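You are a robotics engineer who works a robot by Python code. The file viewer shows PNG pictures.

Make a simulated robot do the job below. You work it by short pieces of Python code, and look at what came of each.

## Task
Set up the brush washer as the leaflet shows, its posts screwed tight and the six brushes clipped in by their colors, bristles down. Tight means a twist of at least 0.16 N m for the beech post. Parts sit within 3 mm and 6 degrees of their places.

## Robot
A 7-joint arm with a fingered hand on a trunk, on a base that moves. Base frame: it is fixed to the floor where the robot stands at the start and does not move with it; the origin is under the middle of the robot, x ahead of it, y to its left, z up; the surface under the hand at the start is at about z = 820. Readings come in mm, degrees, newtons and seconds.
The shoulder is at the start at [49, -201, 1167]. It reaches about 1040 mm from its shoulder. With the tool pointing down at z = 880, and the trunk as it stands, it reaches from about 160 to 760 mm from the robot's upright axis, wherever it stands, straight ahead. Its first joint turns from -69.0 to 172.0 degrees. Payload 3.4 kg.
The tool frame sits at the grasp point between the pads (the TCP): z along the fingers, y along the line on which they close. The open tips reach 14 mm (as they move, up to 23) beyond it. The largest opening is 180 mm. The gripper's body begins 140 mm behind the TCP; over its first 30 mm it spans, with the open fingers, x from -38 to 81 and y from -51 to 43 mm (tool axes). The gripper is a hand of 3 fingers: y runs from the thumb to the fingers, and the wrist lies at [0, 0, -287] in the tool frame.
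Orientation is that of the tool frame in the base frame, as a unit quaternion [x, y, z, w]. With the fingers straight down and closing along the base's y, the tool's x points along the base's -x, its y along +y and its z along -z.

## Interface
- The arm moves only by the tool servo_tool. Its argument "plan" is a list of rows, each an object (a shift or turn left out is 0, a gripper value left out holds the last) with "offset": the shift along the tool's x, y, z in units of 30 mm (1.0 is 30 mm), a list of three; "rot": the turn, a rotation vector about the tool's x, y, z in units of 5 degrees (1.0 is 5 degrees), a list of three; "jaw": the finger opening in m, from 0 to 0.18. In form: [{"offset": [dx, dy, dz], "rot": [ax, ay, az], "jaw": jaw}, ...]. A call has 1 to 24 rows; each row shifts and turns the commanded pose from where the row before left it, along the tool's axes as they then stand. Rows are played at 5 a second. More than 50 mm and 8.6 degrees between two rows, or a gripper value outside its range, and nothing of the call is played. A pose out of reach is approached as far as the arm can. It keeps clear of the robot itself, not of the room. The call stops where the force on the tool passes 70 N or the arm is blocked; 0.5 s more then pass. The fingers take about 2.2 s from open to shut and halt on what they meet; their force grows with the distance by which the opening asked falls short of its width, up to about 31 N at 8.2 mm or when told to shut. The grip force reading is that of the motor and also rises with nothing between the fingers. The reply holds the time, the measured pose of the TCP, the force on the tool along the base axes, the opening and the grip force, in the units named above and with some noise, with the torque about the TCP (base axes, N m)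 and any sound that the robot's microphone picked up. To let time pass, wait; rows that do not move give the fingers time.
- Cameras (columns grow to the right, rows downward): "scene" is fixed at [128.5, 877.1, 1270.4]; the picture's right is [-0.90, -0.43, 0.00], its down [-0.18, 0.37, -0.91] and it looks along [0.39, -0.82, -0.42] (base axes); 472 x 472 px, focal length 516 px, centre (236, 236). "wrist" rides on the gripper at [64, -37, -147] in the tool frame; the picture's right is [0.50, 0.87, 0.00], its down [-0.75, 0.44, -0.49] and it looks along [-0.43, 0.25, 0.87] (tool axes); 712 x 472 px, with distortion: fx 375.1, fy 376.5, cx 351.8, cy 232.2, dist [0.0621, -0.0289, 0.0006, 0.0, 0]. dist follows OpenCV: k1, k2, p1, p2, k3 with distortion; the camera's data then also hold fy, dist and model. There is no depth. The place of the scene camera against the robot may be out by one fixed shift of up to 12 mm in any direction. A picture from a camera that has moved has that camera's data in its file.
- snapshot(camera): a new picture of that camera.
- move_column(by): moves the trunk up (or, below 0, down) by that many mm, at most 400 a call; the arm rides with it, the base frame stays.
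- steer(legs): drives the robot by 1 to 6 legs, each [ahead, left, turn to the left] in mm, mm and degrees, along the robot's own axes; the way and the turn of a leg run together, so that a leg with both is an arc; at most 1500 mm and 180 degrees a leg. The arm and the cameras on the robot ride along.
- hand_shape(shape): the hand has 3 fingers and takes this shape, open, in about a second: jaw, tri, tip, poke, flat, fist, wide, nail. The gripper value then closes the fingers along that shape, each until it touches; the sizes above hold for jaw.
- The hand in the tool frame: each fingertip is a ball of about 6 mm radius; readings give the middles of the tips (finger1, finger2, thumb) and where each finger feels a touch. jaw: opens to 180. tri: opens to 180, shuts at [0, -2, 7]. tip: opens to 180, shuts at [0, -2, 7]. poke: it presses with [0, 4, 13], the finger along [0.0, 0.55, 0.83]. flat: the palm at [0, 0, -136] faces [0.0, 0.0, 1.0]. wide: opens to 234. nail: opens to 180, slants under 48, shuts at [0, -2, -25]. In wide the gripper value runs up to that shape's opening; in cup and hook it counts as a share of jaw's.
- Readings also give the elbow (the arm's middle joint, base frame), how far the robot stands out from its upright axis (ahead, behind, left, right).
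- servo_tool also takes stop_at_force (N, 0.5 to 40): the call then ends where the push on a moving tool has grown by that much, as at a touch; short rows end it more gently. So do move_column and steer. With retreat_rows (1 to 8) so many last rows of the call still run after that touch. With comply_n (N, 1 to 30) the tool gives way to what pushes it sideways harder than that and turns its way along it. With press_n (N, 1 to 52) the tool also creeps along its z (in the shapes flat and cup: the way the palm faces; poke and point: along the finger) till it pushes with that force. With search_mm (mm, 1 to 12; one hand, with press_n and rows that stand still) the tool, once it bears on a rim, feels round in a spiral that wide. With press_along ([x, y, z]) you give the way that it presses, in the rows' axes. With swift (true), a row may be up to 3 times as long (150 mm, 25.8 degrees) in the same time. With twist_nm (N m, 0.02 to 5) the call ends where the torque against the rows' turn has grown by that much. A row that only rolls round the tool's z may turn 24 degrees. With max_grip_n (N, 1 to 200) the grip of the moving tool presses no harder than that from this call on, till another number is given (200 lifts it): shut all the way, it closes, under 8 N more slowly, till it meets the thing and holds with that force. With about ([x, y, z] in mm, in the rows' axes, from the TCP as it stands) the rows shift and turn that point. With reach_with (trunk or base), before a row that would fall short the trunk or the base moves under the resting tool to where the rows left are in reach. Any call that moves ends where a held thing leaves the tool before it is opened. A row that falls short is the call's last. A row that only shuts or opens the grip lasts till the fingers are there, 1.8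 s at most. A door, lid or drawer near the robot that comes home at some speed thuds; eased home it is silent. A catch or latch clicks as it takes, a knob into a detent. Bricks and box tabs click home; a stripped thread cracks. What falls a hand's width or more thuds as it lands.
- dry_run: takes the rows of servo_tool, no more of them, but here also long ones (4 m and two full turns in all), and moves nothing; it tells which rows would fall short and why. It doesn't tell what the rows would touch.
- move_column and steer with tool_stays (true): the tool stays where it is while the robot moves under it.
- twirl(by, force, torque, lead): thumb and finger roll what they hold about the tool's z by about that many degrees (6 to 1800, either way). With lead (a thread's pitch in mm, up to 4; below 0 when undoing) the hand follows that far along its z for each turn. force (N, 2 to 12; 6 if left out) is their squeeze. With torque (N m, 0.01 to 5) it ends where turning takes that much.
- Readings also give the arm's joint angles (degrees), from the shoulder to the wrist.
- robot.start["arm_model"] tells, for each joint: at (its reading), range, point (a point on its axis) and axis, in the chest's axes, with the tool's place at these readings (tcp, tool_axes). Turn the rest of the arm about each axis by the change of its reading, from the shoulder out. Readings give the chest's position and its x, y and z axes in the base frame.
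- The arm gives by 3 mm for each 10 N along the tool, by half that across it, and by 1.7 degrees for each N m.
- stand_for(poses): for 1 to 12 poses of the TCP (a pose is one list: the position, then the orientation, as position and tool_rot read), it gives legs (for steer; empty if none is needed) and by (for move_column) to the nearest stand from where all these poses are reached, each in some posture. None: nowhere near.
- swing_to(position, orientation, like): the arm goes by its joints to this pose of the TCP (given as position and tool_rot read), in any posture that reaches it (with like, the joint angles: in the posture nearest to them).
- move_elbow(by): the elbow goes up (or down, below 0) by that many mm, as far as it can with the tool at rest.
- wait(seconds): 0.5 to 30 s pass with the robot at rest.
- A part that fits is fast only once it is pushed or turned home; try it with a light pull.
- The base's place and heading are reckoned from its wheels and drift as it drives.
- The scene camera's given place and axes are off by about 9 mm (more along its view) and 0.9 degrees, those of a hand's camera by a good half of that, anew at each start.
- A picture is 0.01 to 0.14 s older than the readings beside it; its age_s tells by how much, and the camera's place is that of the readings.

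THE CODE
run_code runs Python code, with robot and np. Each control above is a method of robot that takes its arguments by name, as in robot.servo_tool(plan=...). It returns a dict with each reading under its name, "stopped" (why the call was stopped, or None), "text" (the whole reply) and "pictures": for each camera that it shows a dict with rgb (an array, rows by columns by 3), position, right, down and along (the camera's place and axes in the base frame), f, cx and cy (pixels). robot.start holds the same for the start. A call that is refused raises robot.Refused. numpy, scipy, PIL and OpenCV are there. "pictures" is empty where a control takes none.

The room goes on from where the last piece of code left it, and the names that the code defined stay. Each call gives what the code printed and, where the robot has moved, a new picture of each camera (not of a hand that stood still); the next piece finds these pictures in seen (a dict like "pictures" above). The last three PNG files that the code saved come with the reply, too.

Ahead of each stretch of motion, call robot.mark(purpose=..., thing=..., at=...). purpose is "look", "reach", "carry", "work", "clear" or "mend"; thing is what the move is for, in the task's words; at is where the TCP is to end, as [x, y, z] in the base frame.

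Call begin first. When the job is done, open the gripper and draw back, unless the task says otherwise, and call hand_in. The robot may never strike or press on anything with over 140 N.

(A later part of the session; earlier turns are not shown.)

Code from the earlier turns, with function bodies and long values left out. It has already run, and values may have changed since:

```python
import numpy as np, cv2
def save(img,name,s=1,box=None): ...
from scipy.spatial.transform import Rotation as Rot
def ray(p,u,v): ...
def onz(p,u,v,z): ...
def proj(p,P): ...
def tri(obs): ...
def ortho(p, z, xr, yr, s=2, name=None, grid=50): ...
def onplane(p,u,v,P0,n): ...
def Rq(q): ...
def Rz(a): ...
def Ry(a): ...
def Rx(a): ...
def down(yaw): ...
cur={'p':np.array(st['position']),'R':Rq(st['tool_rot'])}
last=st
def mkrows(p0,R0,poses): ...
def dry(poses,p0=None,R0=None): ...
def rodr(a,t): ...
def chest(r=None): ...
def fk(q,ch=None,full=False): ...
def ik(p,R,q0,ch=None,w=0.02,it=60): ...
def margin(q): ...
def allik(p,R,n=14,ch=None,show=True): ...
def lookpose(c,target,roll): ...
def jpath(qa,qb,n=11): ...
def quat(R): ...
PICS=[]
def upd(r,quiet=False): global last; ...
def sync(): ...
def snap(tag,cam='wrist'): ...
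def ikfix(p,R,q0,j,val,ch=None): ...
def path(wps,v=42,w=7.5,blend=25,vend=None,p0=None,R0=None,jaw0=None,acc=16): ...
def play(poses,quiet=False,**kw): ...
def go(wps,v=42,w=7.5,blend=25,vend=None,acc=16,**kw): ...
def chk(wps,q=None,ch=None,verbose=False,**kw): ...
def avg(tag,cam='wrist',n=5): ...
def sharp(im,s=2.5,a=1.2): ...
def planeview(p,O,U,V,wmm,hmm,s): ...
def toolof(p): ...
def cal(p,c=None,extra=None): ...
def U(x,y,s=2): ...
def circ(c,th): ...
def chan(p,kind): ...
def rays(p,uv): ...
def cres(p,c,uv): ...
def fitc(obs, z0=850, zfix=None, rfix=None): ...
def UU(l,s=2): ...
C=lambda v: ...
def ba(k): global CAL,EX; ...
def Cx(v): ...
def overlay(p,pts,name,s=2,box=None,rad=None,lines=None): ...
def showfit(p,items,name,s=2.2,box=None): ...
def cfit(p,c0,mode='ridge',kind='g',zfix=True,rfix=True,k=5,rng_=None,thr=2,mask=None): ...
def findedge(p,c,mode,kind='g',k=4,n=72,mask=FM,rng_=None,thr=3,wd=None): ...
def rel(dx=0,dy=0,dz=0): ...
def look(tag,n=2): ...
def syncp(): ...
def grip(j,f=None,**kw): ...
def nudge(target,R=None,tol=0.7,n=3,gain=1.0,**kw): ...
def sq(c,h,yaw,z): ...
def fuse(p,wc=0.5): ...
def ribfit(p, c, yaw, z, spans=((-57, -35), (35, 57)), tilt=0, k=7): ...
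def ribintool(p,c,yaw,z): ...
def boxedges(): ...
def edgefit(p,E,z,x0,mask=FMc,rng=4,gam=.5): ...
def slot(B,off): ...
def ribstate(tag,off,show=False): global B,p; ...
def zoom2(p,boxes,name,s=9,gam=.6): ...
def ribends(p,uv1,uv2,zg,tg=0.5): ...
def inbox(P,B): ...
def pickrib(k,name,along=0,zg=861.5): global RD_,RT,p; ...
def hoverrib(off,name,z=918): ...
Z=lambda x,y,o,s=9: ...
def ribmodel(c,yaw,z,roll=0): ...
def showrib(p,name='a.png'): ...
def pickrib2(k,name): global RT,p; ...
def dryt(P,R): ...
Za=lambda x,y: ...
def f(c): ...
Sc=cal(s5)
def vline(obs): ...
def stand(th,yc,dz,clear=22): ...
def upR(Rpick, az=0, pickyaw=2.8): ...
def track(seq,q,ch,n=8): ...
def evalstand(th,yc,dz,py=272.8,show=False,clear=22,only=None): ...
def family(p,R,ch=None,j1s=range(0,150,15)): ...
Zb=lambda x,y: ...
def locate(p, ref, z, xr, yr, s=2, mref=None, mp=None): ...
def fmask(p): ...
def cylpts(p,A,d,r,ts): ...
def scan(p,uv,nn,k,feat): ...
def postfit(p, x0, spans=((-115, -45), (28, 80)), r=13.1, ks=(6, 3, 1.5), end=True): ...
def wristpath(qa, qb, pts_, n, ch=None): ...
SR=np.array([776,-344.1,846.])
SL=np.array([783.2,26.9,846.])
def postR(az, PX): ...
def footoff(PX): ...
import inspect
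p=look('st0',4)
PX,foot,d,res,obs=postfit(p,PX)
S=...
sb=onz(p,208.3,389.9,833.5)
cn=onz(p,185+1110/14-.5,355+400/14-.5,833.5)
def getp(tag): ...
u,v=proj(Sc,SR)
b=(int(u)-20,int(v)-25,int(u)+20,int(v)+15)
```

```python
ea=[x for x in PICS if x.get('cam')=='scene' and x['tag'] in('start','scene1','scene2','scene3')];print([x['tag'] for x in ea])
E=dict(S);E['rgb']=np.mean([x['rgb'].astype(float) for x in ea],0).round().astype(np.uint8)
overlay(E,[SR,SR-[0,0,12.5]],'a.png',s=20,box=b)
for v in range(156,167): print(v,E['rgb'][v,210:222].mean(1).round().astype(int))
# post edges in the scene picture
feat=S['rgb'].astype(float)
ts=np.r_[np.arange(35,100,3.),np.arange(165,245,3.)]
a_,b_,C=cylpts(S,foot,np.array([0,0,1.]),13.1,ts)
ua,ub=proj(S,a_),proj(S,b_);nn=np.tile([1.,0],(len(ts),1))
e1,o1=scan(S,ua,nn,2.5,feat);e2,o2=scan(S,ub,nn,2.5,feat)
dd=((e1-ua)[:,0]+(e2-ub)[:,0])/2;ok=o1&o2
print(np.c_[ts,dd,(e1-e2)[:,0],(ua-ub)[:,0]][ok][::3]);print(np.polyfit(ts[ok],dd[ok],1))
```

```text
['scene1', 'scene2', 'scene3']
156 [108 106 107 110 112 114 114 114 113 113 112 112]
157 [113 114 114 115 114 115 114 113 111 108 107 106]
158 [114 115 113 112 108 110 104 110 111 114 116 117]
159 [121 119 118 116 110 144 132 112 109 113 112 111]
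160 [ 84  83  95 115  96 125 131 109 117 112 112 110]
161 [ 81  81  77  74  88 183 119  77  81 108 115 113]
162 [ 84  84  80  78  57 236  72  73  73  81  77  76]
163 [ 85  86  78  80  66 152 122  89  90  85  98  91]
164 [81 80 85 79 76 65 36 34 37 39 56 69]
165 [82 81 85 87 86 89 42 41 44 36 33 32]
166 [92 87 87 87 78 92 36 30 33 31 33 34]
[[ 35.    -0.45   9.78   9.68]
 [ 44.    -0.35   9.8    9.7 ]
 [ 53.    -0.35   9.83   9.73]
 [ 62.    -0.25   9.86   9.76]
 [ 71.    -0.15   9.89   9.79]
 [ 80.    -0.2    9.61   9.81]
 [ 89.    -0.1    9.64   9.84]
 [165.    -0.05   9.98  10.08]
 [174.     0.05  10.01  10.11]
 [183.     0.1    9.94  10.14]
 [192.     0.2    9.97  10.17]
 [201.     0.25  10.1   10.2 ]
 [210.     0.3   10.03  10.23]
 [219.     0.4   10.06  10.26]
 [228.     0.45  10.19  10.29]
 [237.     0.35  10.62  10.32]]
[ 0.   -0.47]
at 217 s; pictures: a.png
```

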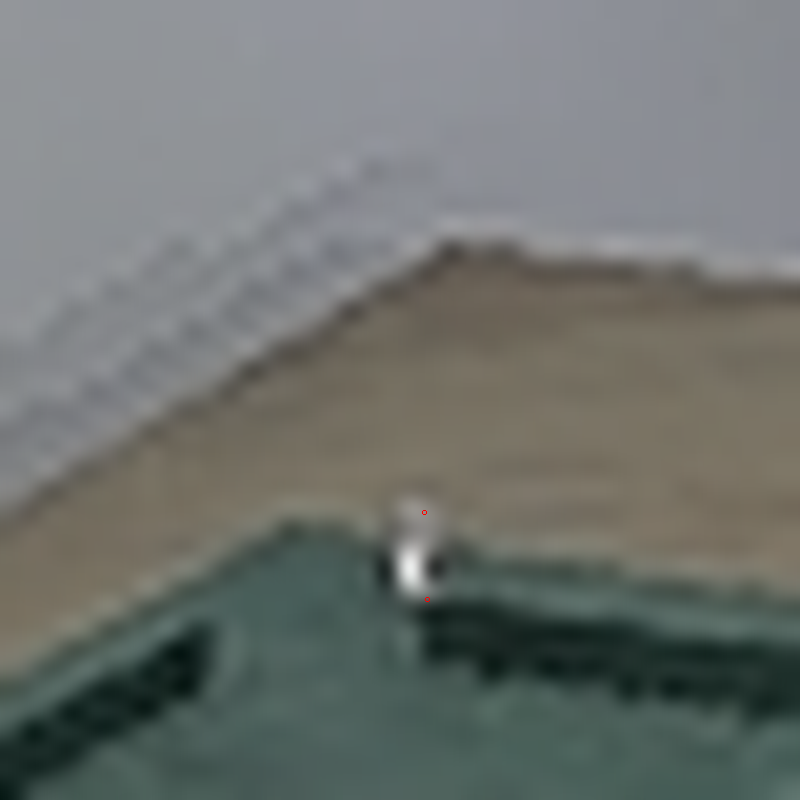

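```python
PX0=PX.copy();PXu=np.array([-10.39,4.8,-0.021,0.043,-127.6])
ST=np.array([774.7,-344.5,846.])
def postpose(ft,az,PX_=None):
    PX_=PXu if PX_ is None else PX_
    R=postR(az,PX_);return np.array(ft)-R@footoff(PX_),R
for az,dz in((35,6),(35,-4),(15,-4),(-10,-4),(-20,-4)):
    P_,R_=postpose(ST+[0,0,dz],az);q=ik(P_,R_,np.array(last['joint angles']));print(az,P_,q)
Pm,Rm=postpose([772,-346,866],33);Ph,Rh=postpose(ST+[0,0,7],35)
ps=path([(Pm,Rm),(Ph,Rh)],v=14,w=4,blend=8,acc=7)
Pt=[postpose(ST+[0,0,-3],a) for a in(35,20,5,-10,-20)]
dry(ps+Pt)
```

```text
35 [ 776.73 -355.75  979.32] (array([  85.87,   69.62, -109.33,   71.09, -135.74,  -42.03,  -43.68]), np.float64(5.796914039811764e-13), np.float64(2.6093733351624685e-14), array([ 244.97, -545.07, 1167.2 ]))
35 [ 776.73 -355.75  969.32] (array([  84.33,   68.89, -108.98,   69.91, -135.  ,  -43.04,  -44.55]), np.float64(2.7847474288855413e-13), np.float64(4.4342867174407634e-14), array([ 248.41, -542.79, 1162.37]))
15 [ 772.76 -355.77  969.32] (array([ 61.94,  73.16, -87.64,  86.03, -93.47, -31.09, -92.75]), np.float64(1.6077746776921858e-13), np.float64(2.234894696964108e-14), array([ 207.47, -555.55, 1126.17]))
-10 [ 768.18 -353.9   969.32] (array([  63.68,   65.16,  -97.92,   99.93,  -43.94,  -61.72, -140.61]), np.float64(1.6077746776921858e-13), np.float64(2.8043179312280098e-14), array([ 247.56, -530.5 , 1100.75]))
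-20 [ 766.65 -352.62  969.32] (array([  66.66,   59.17, -101.73,  100.99,  -34.45,  -76.13, -146.51]), np.float64(3.410605131648481e-13), np.float64(5.226304190489294e-14), array([ 280.55, -507.45, 1092.17]))
every row is in reach
fingertips at the last pose, as now bent (base frame): [[769.0, -360.0, 976.0], [770.0, -360.0, 962.0], [782.0, -331.0, 969.0]]
at 217 s; pictures: scene, wrist
```

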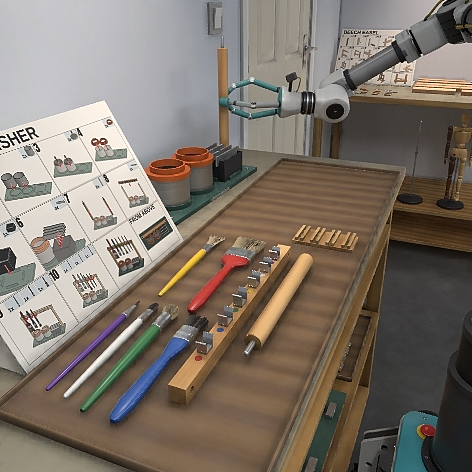

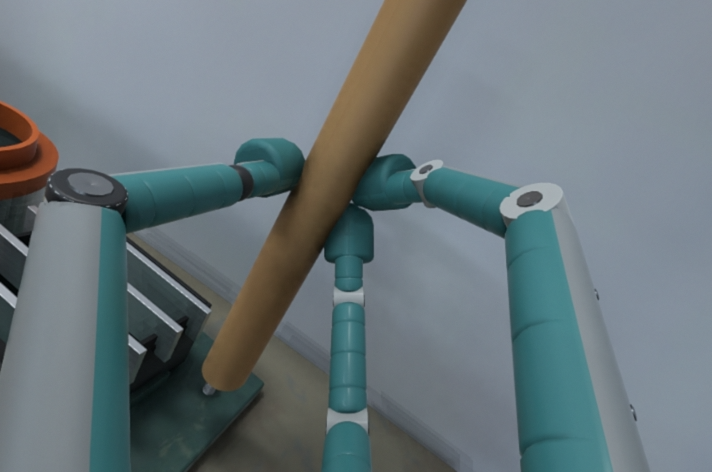

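```python
robot.mark(purpose='carry',thing='post',at=list(map(float,Ph)))
r=play(ps,stop_at_force=4)
p1=look('st1',4);PX,foot,d,res,obs=postfit(p1,PX);print(PX,foot,d,res,p1['tp'])
S1=cal(avg('sc1','scene',4))
def scenepost(S,foot,ts=np.r_[np.arange(60,100,3.),np.arange(165,245,3.)]):
    feat=S['rgb'].astype(float);a_,b_,C=cylpts(S,foot,np.array([0,0,1.]),13.1,ts)
    ua,ub=proj(S,a_),proj(S,b_);nn=np.tile([1.,0],(len(ts),1))
    e1,o1=scan(S,ua,nn,2.5,feat);e2,o2=scan(S,ub,nn,2.5,feat);dd=((e1-ua)[:,0]+(e2-ub)[:,0])/2;ok=o1&o2
    c=np.polyfit(ts[ok],dd[ok],1);k=((foot-S['position'])@S['along'])/S['f'];return 'right offset mm at foot %.2f, tilt deg %.2f n %d'%(c[1]*k,np.degrees(c[0]*k),ok.sum())
print(scenepost(S1,np.array([776.7,-343.8,852.])))
ortho(p1,833.5,(700,830),(-400,-280),s=8,name='a.png',grid=10);save(p1['rgb'],'b.png',2)
```

```text
t 219.1 stop None p [776.8, -355.5, 976.4] F [-0.3, 0.0, -0.3] T [0.0, 0.03, -0.01] open 30.5 gf 14.3 q [97.0, 66.8, -127.5, 70.3, -124.8, -46.7, -48.8]
   touch : [[7.9, 2.3, 3.7], [-6.2, 2.0, 3.2], [-0.9, -23.3, 5.9]]
   joints allow a turn about the tool's z of : [220.0, -130.0]
  err [ 0.07  0.25 -3.92] [0.12 0.08 0.15] rows 5
[ -10.38    4.94   -0.02    0.05 -127.83] [ 774.85 -343.96  849.46] [ 0. -0.  1.] 0.1 [ 777.28 -355.33  976.84]
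right offset mm at foot 0.45, tilt deg 0.38 n 40
at 219 s; pictures: scene, wrist, a.png, b.png
```

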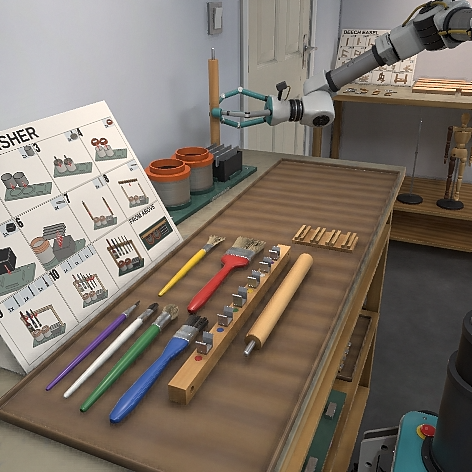

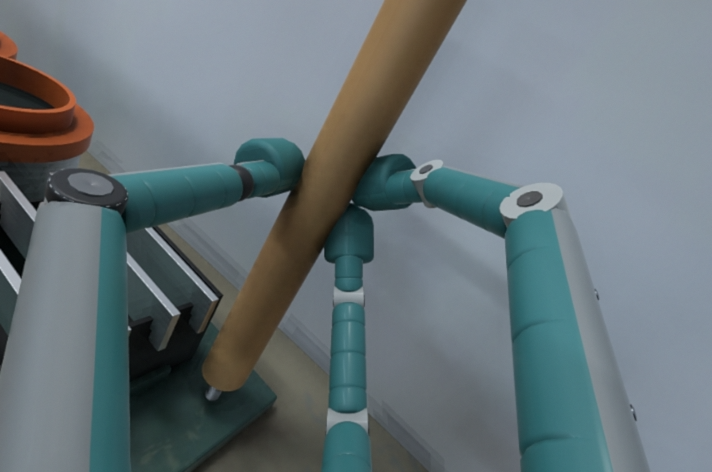

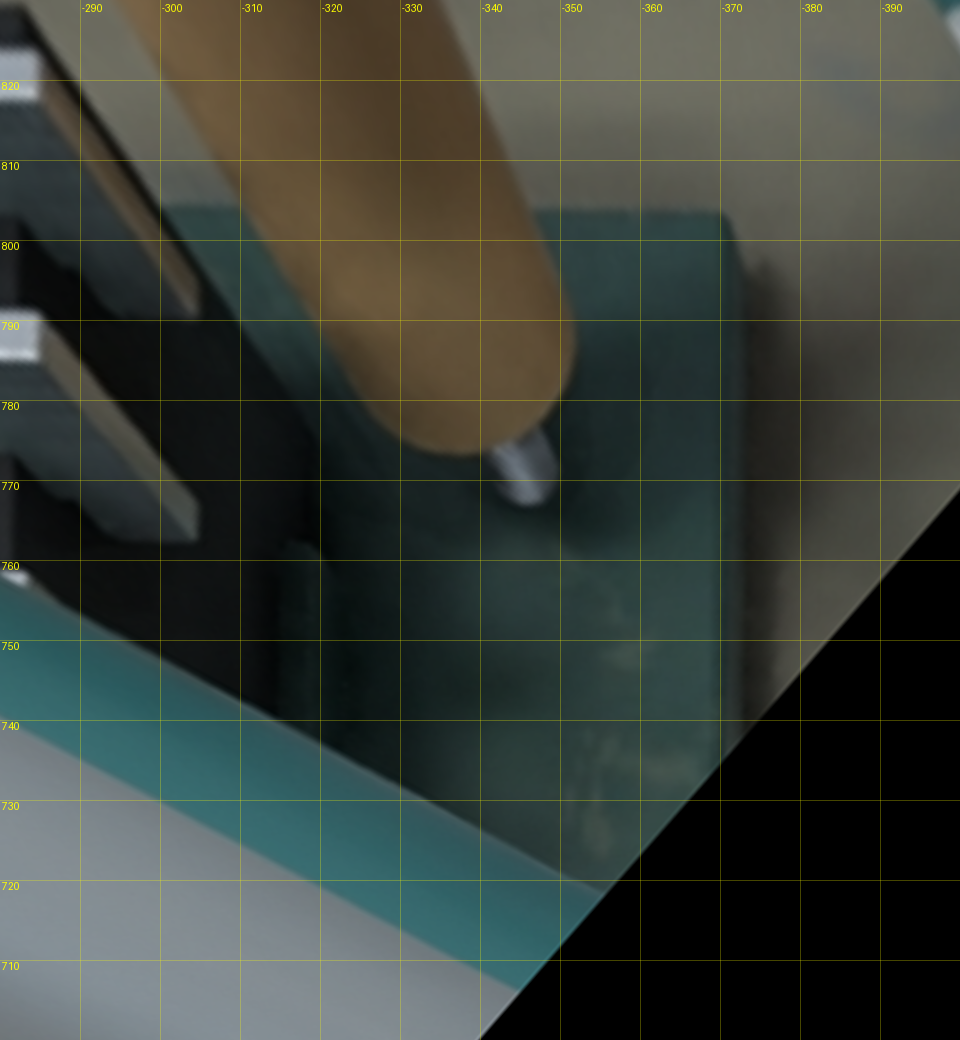

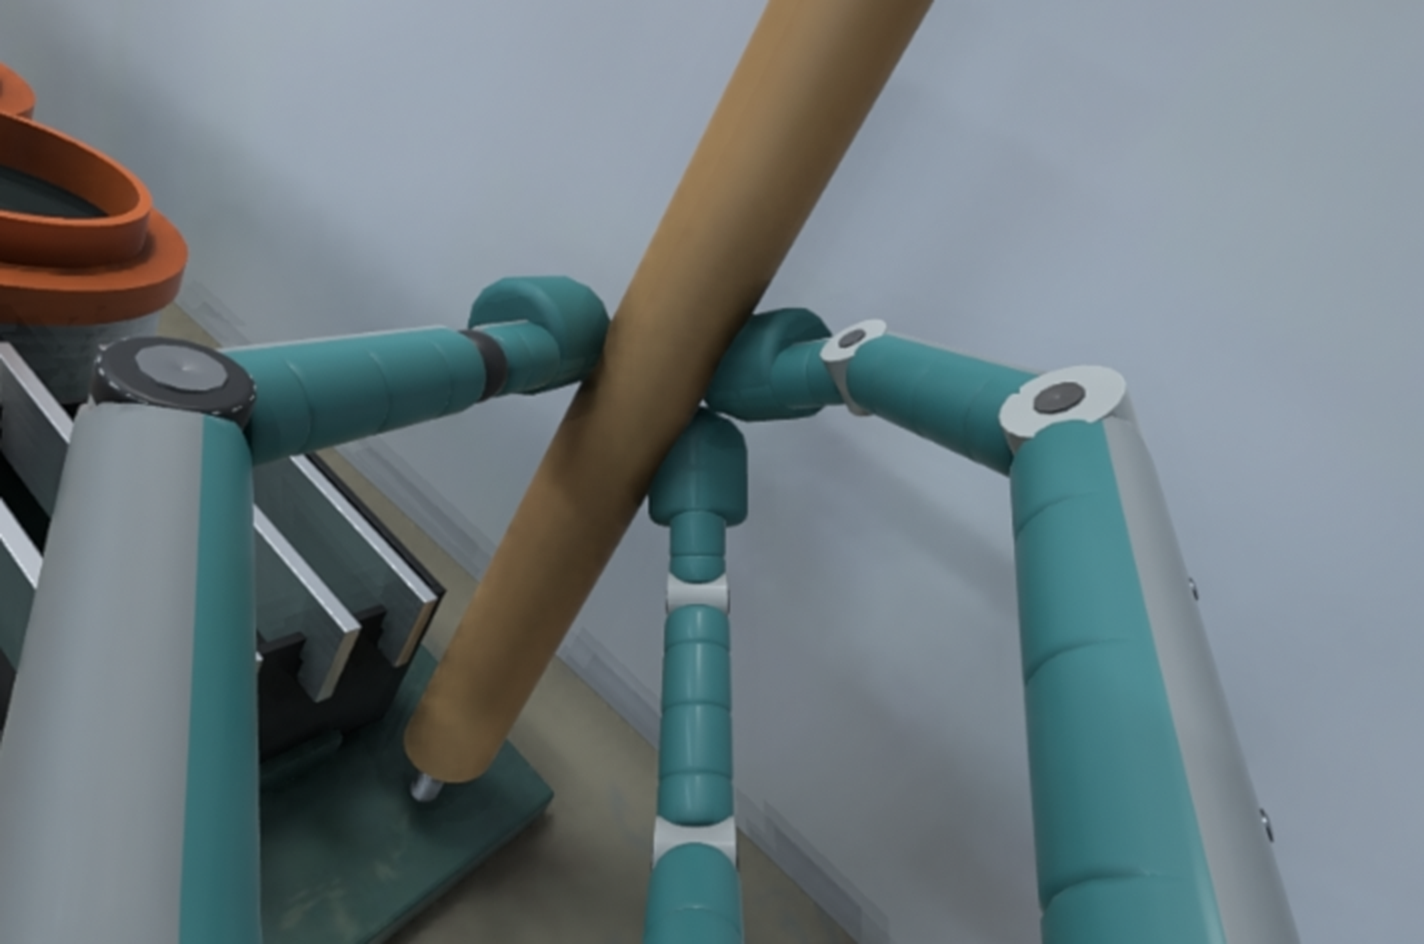

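```python
robot.mark(purpose='carry',thing='post',at=list(map(float,rel(-.7,-.4,-13))))
ps=[(rel(-.7*min(1,k/2),-.4*min(1,k/2),-1.6*k),cur['R']) for k in range(1,11)]
r=play(ps,stop_at_force=2.5)
p2=look('st2',4);PX,foot,d,res,obs=postfit(p2,PX);print(PX,foot,d,res,p2['tp'])
ortho(p2,833.5,(740,830),(-385,-305),s=10,name='a.png',grid=10)
```

```text
t 222.0 stop stopped in row 10: the force on the tool changed by as much as was asked; the commanded pose now lies on the row's line, as far along as the tool got p [776.9, -355.4, 962.7] F [1.8, 1.9, -3.2] T [-0.05, 0.0, -0.02] open 30.7 gf 13.8 q [93.6, 66.6, -124.8, 69.3, -125.1, -47.3, -49.5]
   touch : [[8.2, 2.1, 4.5], [-5.7, 2.4, 4.7], [-0.3, -23.4, 5.6]]
   joints allow a turn about the tool's z of : [220.0, -130.0]
   stopped in row 10 : the force on the tool changed by as much as was asked; the commanded pose now lies on the row's line, as far along as the tool got
STOPPED stopped in row 10: the force on the tool changed by as much as was asked; the commanded pose now lies on the row's line, as far along as the tool got
[ -10.35    5.52   -0.02    0.05 -127.61] [ 774.66 -343.92  835.06] [0. 0. 1.] 0.09 [ 776.45 -355.54  962.19]
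at 222 s; pictures: scene, wrist, a.png
```

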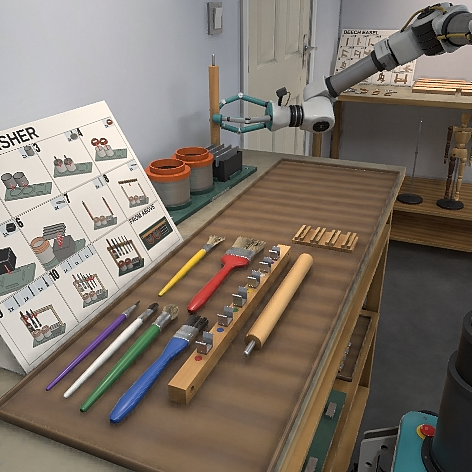

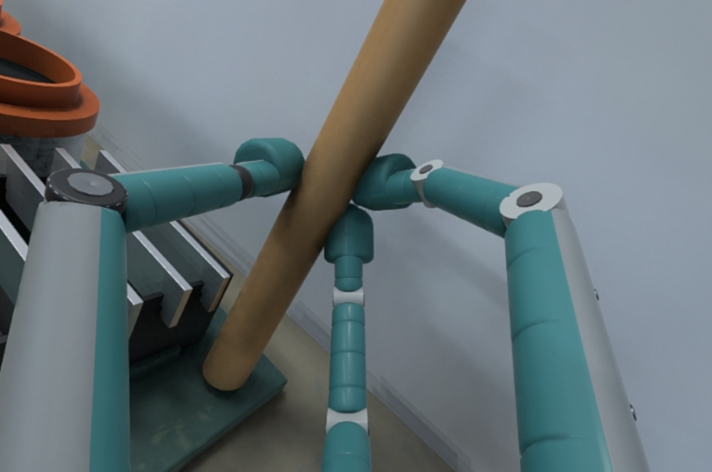

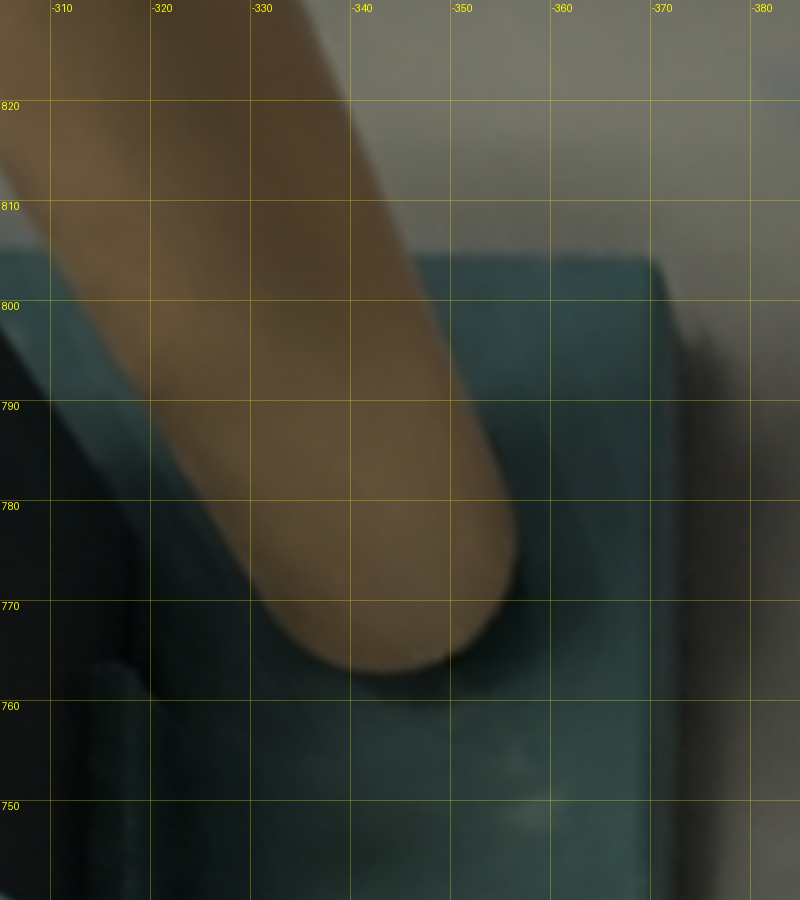

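```python
A=cur['p']+cur['R']@np.array([0,-10.35,5.3])
def about_v(p,R,A,ang,dz=0):
    M=Rz(ang);return A+M@(p-A)+[0,0,dz],M@R
print(Rz(90)@[1,0,0])
ps=[about_v(cur['p'],cur['R'],A,-a,-.5*min(1,a/10)) for a in(2,6,11,16,21,25,27)]
robot.mark(purpose='work',thing='post',at=list(map(float,ps[-1][0])))
r=play(ps+[ps[-1]]*2,stop_at_force=10)
p3=look('st3',3);PX,foot,d,res,obs=postfit(p3,PX);print(PX,foot,d,res,p3['tp'])
ortho(p3,833.5,(740,830),(-385,-305),s=10,name='a.png',grid=10)
```

```text
[0. 1. 0.]
t 224.1 stop None p [772.4, -354.7, 961.1] F [0.7, 0.6, 0.8] T [0.04, 0.01, 0.0] open 30.7 gf 13.8 q [77.0, 71.1, -111.3, 90.9, -71.1, -43.2, -109.8]
   mean force : [2.11, 1.05, 0.02]
   touch : [[7.7, 2.6, 4.5], [-5.8, 2.1, 5.0], [0.1, -23.0, 6.5]]
   joints allow a turn about the tool's z of : [280.0, -60.0]
  err [ 0.9   0.17 -1.1 ] [-0.02 -0.06  0.27] rows 9
[ -10.42    5.81   -0.02    0.05 -128.2 ] [ 776.12 -344.65  833.34] [ 0. -0.  1.] 0.09 [ 772.08 -355.81  961.02]
at 224 s; pictures: scene, wrist, a.png
```

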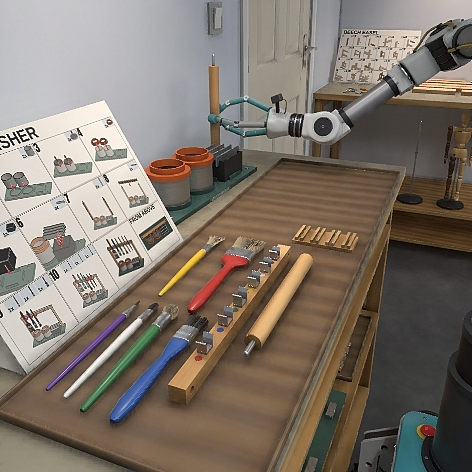

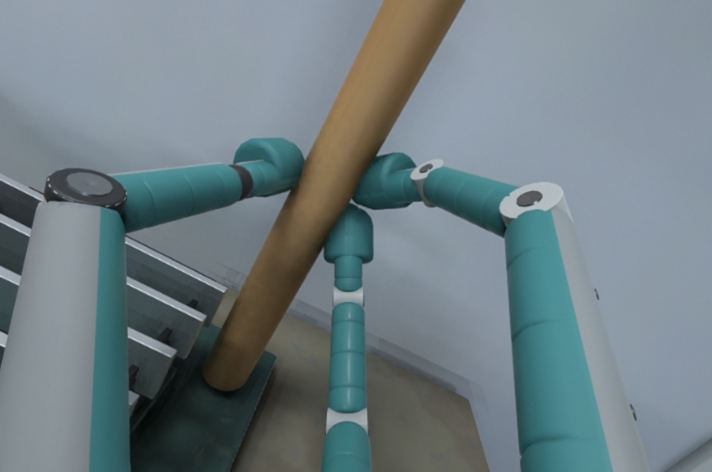

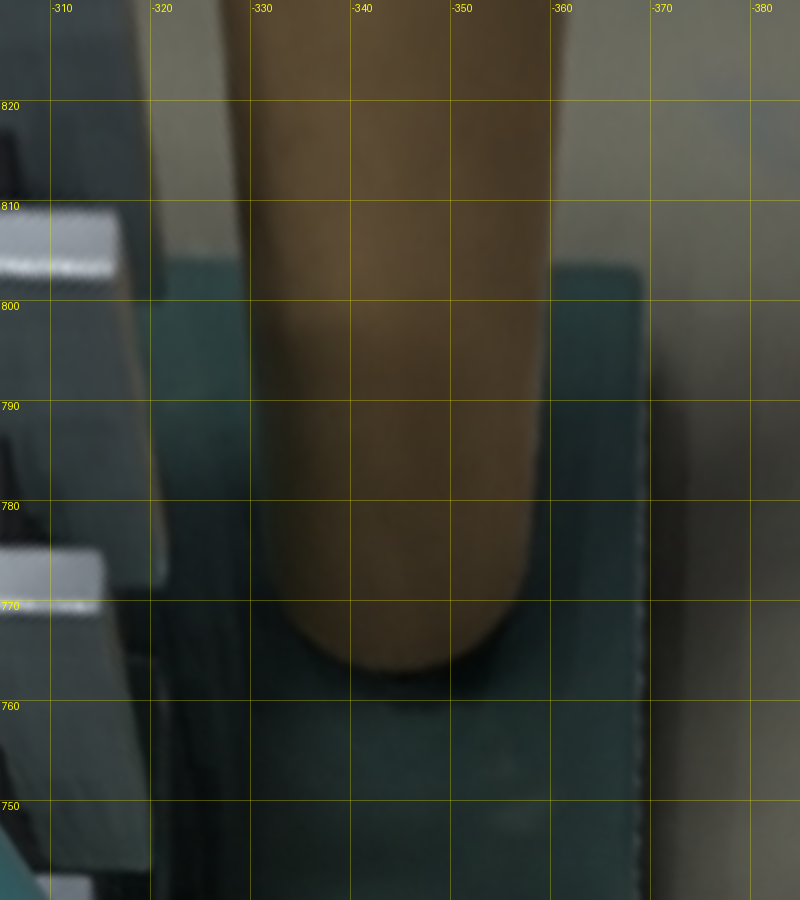

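```python
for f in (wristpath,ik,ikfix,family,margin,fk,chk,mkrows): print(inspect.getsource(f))
print(robot.start['arm_model'])
AX=np.array([776.,-344.5])
for yw in(268,255):
  for z in(1020,1040):
    print(yw,z);
    for x in family(np.r_[AX,z],down(yw)): print('  ',x)
```

```text
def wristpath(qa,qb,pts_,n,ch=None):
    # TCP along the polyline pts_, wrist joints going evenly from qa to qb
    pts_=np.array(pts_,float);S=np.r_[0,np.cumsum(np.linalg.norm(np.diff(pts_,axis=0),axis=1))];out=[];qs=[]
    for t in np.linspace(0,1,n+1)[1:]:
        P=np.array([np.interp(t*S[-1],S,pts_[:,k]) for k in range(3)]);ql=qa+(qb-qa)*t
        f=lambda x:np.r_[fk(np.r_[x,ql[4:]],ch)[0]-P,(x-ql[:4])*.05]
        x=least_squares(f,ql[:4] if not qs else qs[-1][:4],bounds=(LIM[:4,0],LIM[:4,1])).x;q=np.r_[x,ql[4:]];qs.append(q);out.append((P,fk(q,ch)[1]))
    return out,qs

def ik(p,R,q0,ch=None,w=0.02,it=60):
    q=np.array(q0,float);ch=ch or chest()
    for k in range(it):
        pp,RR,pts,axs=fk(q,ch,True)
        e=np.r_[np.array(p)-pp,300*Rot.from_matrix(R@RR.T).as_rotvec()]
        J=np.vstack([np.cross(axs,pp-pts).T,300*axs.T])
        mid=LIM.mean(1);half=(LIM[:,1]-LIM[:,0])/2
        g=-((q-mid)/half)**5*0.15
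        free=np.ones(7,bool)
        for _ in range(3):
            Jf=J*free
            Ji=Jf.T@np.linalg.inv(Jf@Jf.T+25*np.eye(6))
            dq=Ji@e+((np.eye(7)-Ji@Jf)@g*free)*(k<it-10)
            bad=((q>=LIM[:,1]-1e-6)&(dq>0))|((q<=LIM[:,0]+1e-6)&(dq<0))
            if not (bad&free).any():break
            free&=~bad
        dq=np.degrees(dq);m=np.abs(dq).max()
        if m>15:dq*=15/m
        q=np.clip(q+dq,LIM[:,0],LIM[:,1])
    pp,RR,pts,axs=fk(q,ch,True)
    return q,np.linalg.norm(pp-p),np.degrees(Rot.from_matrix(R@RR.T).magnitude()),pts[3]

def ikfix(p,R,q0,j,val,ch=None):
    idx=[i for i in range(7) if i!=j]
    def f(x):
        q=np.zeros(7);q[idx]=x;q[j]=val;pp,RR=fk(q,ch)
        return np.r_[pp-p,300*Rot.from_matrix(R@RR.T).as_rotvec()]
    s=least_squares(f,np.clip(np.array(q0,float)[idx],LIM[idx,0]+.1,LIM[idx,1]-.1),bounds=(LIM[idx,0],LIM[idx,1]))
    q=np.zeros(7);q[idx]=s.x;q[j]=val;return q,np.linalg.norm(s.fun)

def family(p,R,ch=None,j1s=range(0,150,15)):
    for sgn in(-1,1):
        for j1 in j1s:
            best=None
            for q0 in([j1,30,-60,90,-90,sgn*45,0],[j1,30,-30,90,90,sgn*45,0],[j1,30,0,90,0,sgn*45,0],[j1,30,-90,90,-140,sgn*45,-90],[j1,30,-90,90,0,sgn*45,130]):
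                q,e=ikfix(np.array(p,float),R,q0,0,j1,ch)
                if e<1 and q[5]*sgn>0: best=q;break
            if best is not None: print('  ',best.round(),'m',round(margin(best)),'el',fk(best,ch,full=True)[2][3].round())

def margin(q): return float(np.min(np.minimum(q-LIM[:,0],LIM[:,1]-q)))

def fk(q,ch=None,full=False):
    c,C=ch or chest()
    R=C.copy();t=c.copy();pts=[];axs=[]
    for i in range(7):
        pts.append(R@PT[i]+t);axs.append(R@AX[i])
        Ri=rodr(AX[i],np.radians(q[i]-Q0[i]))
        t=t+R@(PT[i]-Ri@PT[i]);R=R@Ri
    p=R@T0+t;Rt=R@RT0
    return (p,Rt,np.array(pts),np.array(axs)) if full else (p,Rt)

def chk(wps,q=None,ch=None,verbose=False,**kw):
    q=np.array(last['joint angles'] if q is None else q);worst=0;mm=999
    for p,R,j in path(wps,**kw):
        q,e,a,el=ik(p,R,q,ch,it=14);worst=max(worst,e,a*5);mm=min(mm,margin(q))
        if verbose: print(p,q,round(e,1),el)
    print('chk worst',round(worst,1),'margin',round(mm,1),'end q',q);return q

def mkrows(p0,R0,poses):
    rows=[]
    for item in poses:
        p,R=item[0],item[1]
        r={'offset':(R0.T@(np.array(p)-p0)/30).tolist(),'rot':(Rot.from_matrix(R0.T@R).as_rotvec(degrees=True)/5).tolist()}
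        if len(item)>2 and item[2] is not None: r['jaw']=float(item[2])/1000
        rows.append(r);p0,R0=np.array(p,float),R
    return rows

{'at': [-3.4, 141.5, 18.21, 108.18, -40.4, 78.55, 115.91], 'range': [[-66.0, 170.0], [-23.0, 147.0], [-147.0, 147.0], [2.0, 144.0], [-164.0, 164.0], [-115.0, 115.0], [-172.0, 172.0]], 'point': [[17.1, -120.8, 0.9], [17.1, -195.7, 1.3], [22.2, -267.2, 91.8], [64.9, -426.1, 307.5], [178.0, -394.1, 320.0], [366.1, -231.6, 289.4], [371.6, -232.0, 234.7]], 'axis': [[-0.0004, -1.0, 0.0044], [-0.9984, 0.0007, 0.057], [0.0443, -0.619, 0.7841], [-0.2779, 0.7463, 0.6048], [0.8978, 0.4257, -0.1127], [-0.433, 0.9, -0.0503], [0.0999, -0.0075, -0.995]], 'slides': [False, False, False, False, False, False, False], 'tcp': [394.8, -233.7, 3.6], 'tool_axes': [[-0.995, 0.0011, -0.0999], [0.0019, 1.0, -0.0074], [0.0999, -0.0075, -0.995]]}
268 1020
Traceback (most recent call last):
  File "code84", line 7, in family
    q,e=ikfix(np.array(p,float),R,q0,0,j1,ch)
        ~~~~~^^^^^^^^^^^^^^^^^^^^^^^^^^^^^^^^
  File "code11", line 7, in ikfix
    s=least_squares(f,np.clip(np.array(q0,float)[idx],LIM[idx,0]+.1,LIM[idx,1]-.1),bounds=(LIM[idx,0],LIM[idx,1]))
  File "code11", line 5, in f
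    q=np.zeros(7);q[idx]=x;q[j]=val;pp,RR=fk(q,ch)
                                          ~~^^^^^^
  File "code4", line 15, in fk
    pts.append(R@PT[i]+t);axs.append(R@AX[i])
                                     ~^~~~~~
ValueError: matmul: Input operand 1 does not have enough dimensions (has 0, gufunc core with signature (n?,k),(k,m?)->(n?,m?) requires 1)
at 224 s; pictures: none, as the robot has not moved
```

```python
AX=np.array(robot.start['arm_model']['axis']);AX/=np.linalg.norm(AX,axis=1)[:,None]
print(fk(np.array(last['joint angles']))[0],last['position'])
PA=np.array([776.,-344.5])
qa=np.array(last['joint angles'])
for yw in(268,255):
  for z in(1020,1040):
    print(yw,z);family(np.r_[PA,z],down(yw),j1s=range(60,150,20))
print(fk(qa,full=True)[2].round())
```

```text
[ 768.6  -351.29  965.62] [772.4, -354.7, 961.1]
268 1020
   [ 100.   33.  -83.   50.   87. -101.   22.] m 14 el [ 414. -369. 1240.]
   [ 120.   22. -144.   45.  137.  -81.   11.] m 3 el [ 412. -315. 1336.]
   [100.  -5.  82.  50.  90. 100. 139.] m 15 el [ 452. -180. 1245.]
   [120.   8. 144.  42.  29.  80. 155.] m 3 el [ 423. -255. 1343.]
268 1040
   [ 100.   32.  -79.   48.   84. -104.   21.] m 11 el [ 418. -361. 1243.]
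   [ 120.   23. -139.   43.  133.  -85.   12.] m 8 el [ 410. -318. 1337.]
   [100.  -4.  78.  48.  94. 103. 140.] m 12 el [ 452. -188. 1248.]
   [120.   6. 138.  41.  34.  83. 153.] m 9 el [ 423. -248. 1346.]
255 1020
   [ 100.   33.  -83.   50.   87. -101.   35.] m 14 el [ 414. -369. 1240.]
   [ 120.   22. -144.   45.  137.  -81.   24.] m 3 el [ 412. -315. 1336.]
   [ 100.   29.  -76.   22. -104.  101. -171.] m 1 el [ 424. -345. 1245.]
   [120.   8. 144.  42.  29.  80. 168.] m 3 el [ 423. -255. 1343.]
255 1040
   [ 100.   32.  -79.   48.   84. -104.   34.] m 11 el [ 418. -361. 1243.]
   [ 120.   23. -139.   43.  133.  -85.   25.] m 8 el [ 410. -318. 1337.]
   [ 100.   28.  -65.   20. -115.  104. -172.] m 0 el [ 426. -339. 1251.]
   [120.   6. 138.  41.  34.  83. 166.] m 6 el [ 423. -248. 1346.]
[[  66. -126. 1200.]
 [  69. -200. 1200.]
 [ 110. -308. 1189.]
 [ 228. -548. 1144.]
 [ 321. -538. 1072.]
 [ 485. -392.  951.]
 [ 539. -384.  953.]]
at 224 s; pictures: none, as the robot has not moved
```

```python
def handpts(w):
    rho=w/2+6;kn=58+0.24*w;out=[]
    for a in(30,150,270):
        u=np.array([np.cos(np.radians(a)),np.sin(np.radians(a)),0]);z=np.array([0,0,1.])
        ch_=[u*(rho+3)+z*3,u*(rho+(kn-rho)*.55)-z*30,u*kn-z*68,u*38-z*138]
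        for i in range(3):
            for t in np.linspace(0,1,7): out.append(np.r_[ch_[i]*(1-t)+ch_[i+1]*t,10])
    for z in range(-180,-300,-15): out.append([0,0,z,46])
    for a in range(0,360,30): out.append([33*np.cos(np.radians(a)),33*np.sin(np.radians(a)),-150,14])
    out.append([0,0,-150,14]);out.append([64,-37,-155,22])
    return np.array(out,float)
def segd(P,a,b):
    a=np.array(a,float);b=np.array(b,float);t=np.clip((P-a)@(b-a)/((b-a)@(b-a)),0,1);return np.linalg.norm(P-a-t[:,None]*(b-a),axis=1)
def clear_post(p,R,w,pa,top=1090):
    H=handpts(w);P=p+H[:,:3]@R.T
    return min((segd(P,np.r_[pa,833],np.r_[pa,top-8])-13-H[:,3]).min(),(segd(P,np.r_[pa,top],np.r_[pa,top+21])-4-H[:,3]).min())
for z in(1070,1100,1130):
    print(z)
    for j1 in(95,105,115):
        q,e=ikfix(np.r_[PA,z],down(95),[j1,32,-80,48,85,-104,-165],0,j1);print('  ',q.round(),round(e,1))
qb,e=ikfix(np.r_[PA,1100]+[-28,33,0],down(95),[105,32,-80,48,85,-104,-165],0,105);print(qb,e)
P0=cur['p'];z0=cur['R'][:,2]
poly=[P0-z0*35,P0-z0*55+[0,5,25],[715,-325,1050],[735,-298,1097],np.r_[PA,1100]+[-28,33,0]]
ps,qs=wristpath(qa,qb,poly,22)
prev=cur['R']
for (P,R),q in zip(ps,qs):
    H=handpts(70);W=P+H[:,:3]@R.T
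    print(P.round(),q.round(),'z',R[:,2].round(2),'step',round(np.degrees(Rot.from_matrix(prev.T@R).magnitude()),1),'post',round(clear_post(P,R,70,PA)),'minz',round((W[:,2]-H[:,3]).min()),'maxx',round((W[:,0]+H[:,3]).max()));prev=R
```

```text
1070
   [  95.   26.  -54.   42.   62. -114. -172.] 0.0
   [ 105.   30.  -85.   44.   89. -104. -168.] 0.0
   [ 115.   28. -114.   43.  112.  -95. -171.] 0.0
1100
   [  95.   28.  -53.   47.   63. -115. -169.] 16.1
   [ 105.   27.  -77.   38.   82. -109. -171.] 0.0
   [ 115.   26. -109.   38.  109.  -99. -172.] 0.9
1130
   [  95.   30.  -53.   53.   64. -115. -167.] 35.2
   [ 105.   25.  -69.   37.   74. -113. -172.] 5.7
   [ 115.   26. -102.   36.  103. -103. -172.] 5.1
[ 105.     34.5   -79.34   58.5    89.02 -109.31 -157.73] 5.480528782218127e-13
[ 732. -359.  967.] [  76.   76. -112.  100.  -64.  -46. -112.] z [1.   0.08 0.02] step 7.7 post 27 minz 886 maxx 747
[ 726. -358.  973.] [  76.   76. -112.  104.  -57.  -49. -114.] z [1.   0.03 0.  ] step 6.3 post 30 minz 891 maxx 740
[ 721. -358.  980.] [  76.   76. -111.  108.  -49.  -52. -116.] z [ 1.   -0.03 -0.02] step 6.1 post 34 minz 898 maxx 736
[ 717. -357.  986.] [  76.   76. -111.  112.  -42.  -55. -119.] z [ 1.   -0.08 -0.06] step 5.9 post 36 minz 906 maxx 734
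[ 717. -353.  994.] [  77.   75. -110.  115.  -35.  -58. -121.] z [ 0.99 -0.13 -0.09] step 5.4 post 35 minz 916 maxx 737
[ 717. -349. 1001.] [  78.   75. -109.  118.  -27.  -61. -123.] z [ 0.98 -0.16 -0.14] step 5.0 post 34 minz 926 maxx 739
[ 716. -346. 1008.] [  79.   74. -107.  121.  -20.  -64. -125.] z [ 0.96 -0.2  -0.19] step 4.7 post 33 minz 938 maxx 741
[ 716. -342. 1016.] [  81.   73. -106.  123.  -13.  -67. -127.] z [ 0.94 -0.22 -0.24] step 4.4 post 32 minz 950 maxx 743
[ 716. -338. 1023.] [  82.   72. -104.  125.   -6.  -70. -129.] z [ 0.92 -0.25 -0.29] step 4.1 post 32 minz 962 maxx 745
[ 716. -335. 1030.] [  84.   71. -102.  126.    2.  -73. -132.] z [ 0.9  -0.27 -0.35] step 3.9 post 32 minz 974 maxx 747
[ 715. -331. 1038.] [  86.   69. -100.  127.    9.  -76. -134.] z [ 0.87 -0.28 -0.4 ] step 3.8 post 33 minz 986 maxx 749
[ 715. -327. 1045.] [  88.   68.  -98.  128.   16.  -79. -136.] z [ 0.84 -0.29 -0.45] step 3.8 post 33 minz 995 maxx 751
[ 716. -324. 1052.] [  90.   66.  -96.  127.   24.  -82. -138.] z [ 0.8  -0.3  -0.51] step 3.9 post 34 minz 1003 maxx 754
[ 719. -320. 1059.] [  93.   64.  -94.  125.   31.  -85. -140.] z [ 0.76 -0.32 -0.57] step 4.1 post 34 minz 1011 maxx 759
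[ 722. -316. 1066.] [  95.   61.  -92.  123.   38.  -88. -142.] z [ 0.71 -0.32 -0.62] step 4.4 post 34 minz 1020 maxx 763
[ 724. -312. 1072.] [  97.   58.  -90.  120.   45.  -91. -145.] z [ 0.65 -0.33 -0.68] step 4.8 post 35 minz 1028 maxx 768
[ 727. -308. 1079.] [  99.   55.  -89.  115.   53.  -94. -147.] z [ 0.58 -0.33 -0.74] step 5.3 post 32 minz 1037 maxx 773
[ 730. -305. 1086.] [ 101.   52.  -87.  110.   60.  -97. -149.] z [ 0.5  -0.32 -0.8 ] step 5.9 post 30 minz 1047 maxx 778
[ 733. -301. 1092.] [ 102.   49.  -85.  102.   67. -100. -151.] z [ 0.4  -0.3  -0.86] step 6.8 post 30 minz 1058 maxx 783
[ 737. -300. 1097.] [ 103.   45.  -83.   92.   74. -103. -153.] z [ 0.29 -0.25 -0.92] step 8.5 post 29 minz 1068 maxx 796
[ 742. -306. 1099.] [ 104.   40.  -82.   78.   82. -106. -156.] z [ 0.14 -0.17 -0.98] step 11.5 post 27 minz 1076 maxx 815
[ 748. -312. 1100.] [ 105.   34.  -79.   58.   89. -109. -158.] z [ 0.  0. -1.] step 15.3 post 20 minz 1087 maxx 833
at 224 s; pictures: none, as the robot has not moved
```

```python
YS=90.
qb,e=ikfix(np.r_[PA,1100]+[-8,13,0],down(YS),[105,32,-80,48,85,-104,-165],0,107);print(qb,e)
poly=[P0-z0*38,P0-z0*55+[0,5,25],[718,-325,1050],[738,-300,1098],[755,-310,1106],np.r_[PA,1100]+[-8,13,0]]
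ps,qs=wristpath(qa,qb,poly,14)
wps=[(P0-z0*25,cur['R'])]+[(P,R) for P,R in ps[:-1]]+[(ps[-1][0],down(YS)),(np.r_[PA,1085],down(YS)),(np.r_[PA,1068],down(YS))]
PS=path(wps,v=30,w=7.5,blend=12,acc=14)
print(len(PS),[round(clear_post(P,R,70,PA)) for P,R,_ in PS])
dry(PS[:24]) if len(PS)>24 else dry(PS)
dry(PS[::2]+[PS[-1]])
robot.mark(purpose='clear',thing='post',at=list(map(float,P0-z0*38)))
r=grip(70)
S2=cal(avg('sc2','scene',4));print(scenepost(S2,np.array([776.,-344.1,836.])))
```

```text
[ 107.     30.06  -83.72   46.21   89.34 -107.21 -160.76] 5.90671323463289e-13
22 [11, 21, 31, 36, 37, 36, 36, 36, 37, 33, 27, 26, 24, 18, 17, 17, 18, 18, 18, 18, 21, 21]
every row is in reach
fingertips at the last pose, as now bent (base frame): [[770.0, -353.0, 1062.0], [769.0, -339.0, 1062.0], [801.0, -345.0, 1061.0]]
every row is in reach
fingertips at the last pose, as now bent (base frame): [[770.0, -353.0, 1062.0], [769.0, -339.0, 1062.0], [801.0, -345.0, 1061.0]]
t 225.8 stop None p [770.9, -356.4, 962.7] F [-0.4, 0.5, 0.3] T [0.04, 0.01, -0.03] open 69.6 gf 0.1 q [77.1, 71.2, -111.3, 90.9, -71.2, -43.1, -109.7]
   mean force : [0.22, 0.43, -0.13]
   joints allow a turn about the tool's z of : [280.0, -60.0]
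  err [-0.6  -1.53  0.5 ] [-0.02 -0.06  0.27] rows 1
  tips [[35.0, 20.1, 6.8], [-35.2, 20.8, 6.9], [0.0, -41.8, 6.4]]
right offset mm at foot -0.57, tilt deg 0.47 n 40
at 226 s; pictures: scene, wrist
```

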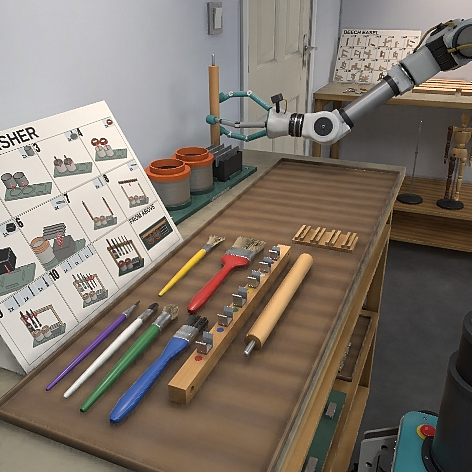

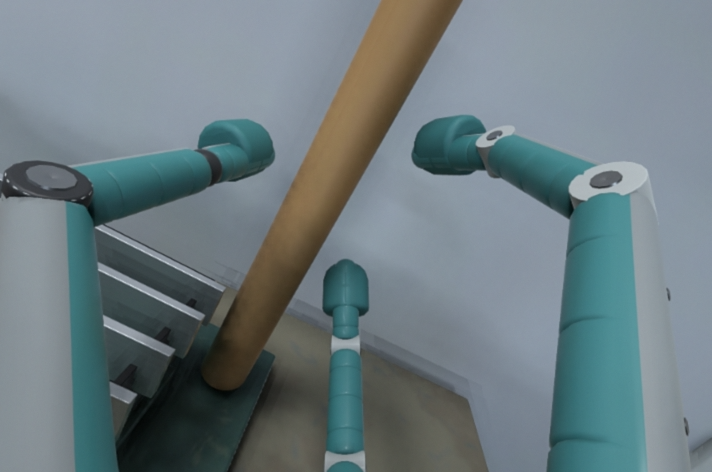

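```python
robot.mark(purpose='reach',thing='post',at=[776.,-344.5,1068.])
r=play(PS,stop_at_force=None) if False else play(PS)
p4=look('top1',4);S2=cal(avg('sc3','scene',4));print(last['text'])
overlay(p4,[np.r_[PA,z] for z in(835,1088,1112)],'a.png',s=2)
overlay(S2,[np.r_[PA,z] for z in(1088,1112)],'b.png',s=8,box=(170,10,280,130))
```

```text
t 230.7 stop None p [775.8, -344.7, 1066.8] F [0.2, 0.4, -0.2] T [-0.01, -0.03, -0.03] open 69.5 gf 0.0 q [104.7, 31.7, -83.2, 48.0, 88.0, -105.4, -161.1]
   joints allow a turn about the tool's z of : [330.0, -10.0]
  err [-0.2 -0.2 -1.2] [-0.16  0.16  0.24] rows 22
time_s: 230.7
position: [775.8, -344.7, 1066.8]
tool_rot: [0.709, -0.706, 0.0, 0.002]
force: [0.2, 0.4, -0.2]
wrist_torque: [-0.01, -0.03, -0.03]
opening: 69.5
gripper_force: 0.0
shape: jaw
fingertips: [[35.0, 20.1, 6.8], [-35.2, 20.8, 6.9], [-0.1, -40.3, 6.7]]
joint angles: [104.7, 31.7, -83.2, 48.0, 88.0, -105.4, -161.1]
elbow: [414.1, -359.8, 1264.7]
joints allow a turn about the tool's z of: [330.0, -10.0]
trunk travel left (down, up): [-307.0, 235.0]
robot x, y, heading: [19.0, -0.2, 2.7]
stands out: [823.0, 278.0, 243.0, 465.0]
chest position: [46.0, -3.3, 1198.3]
chest axes: [[0.9964, 0.0451, -0.0721], [-0.0449, 0.999, 0.0046], [0.0723, -0.0013, 0.9974]]
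at 231 s; pictures: scene, wrist, a.png, b.png
```

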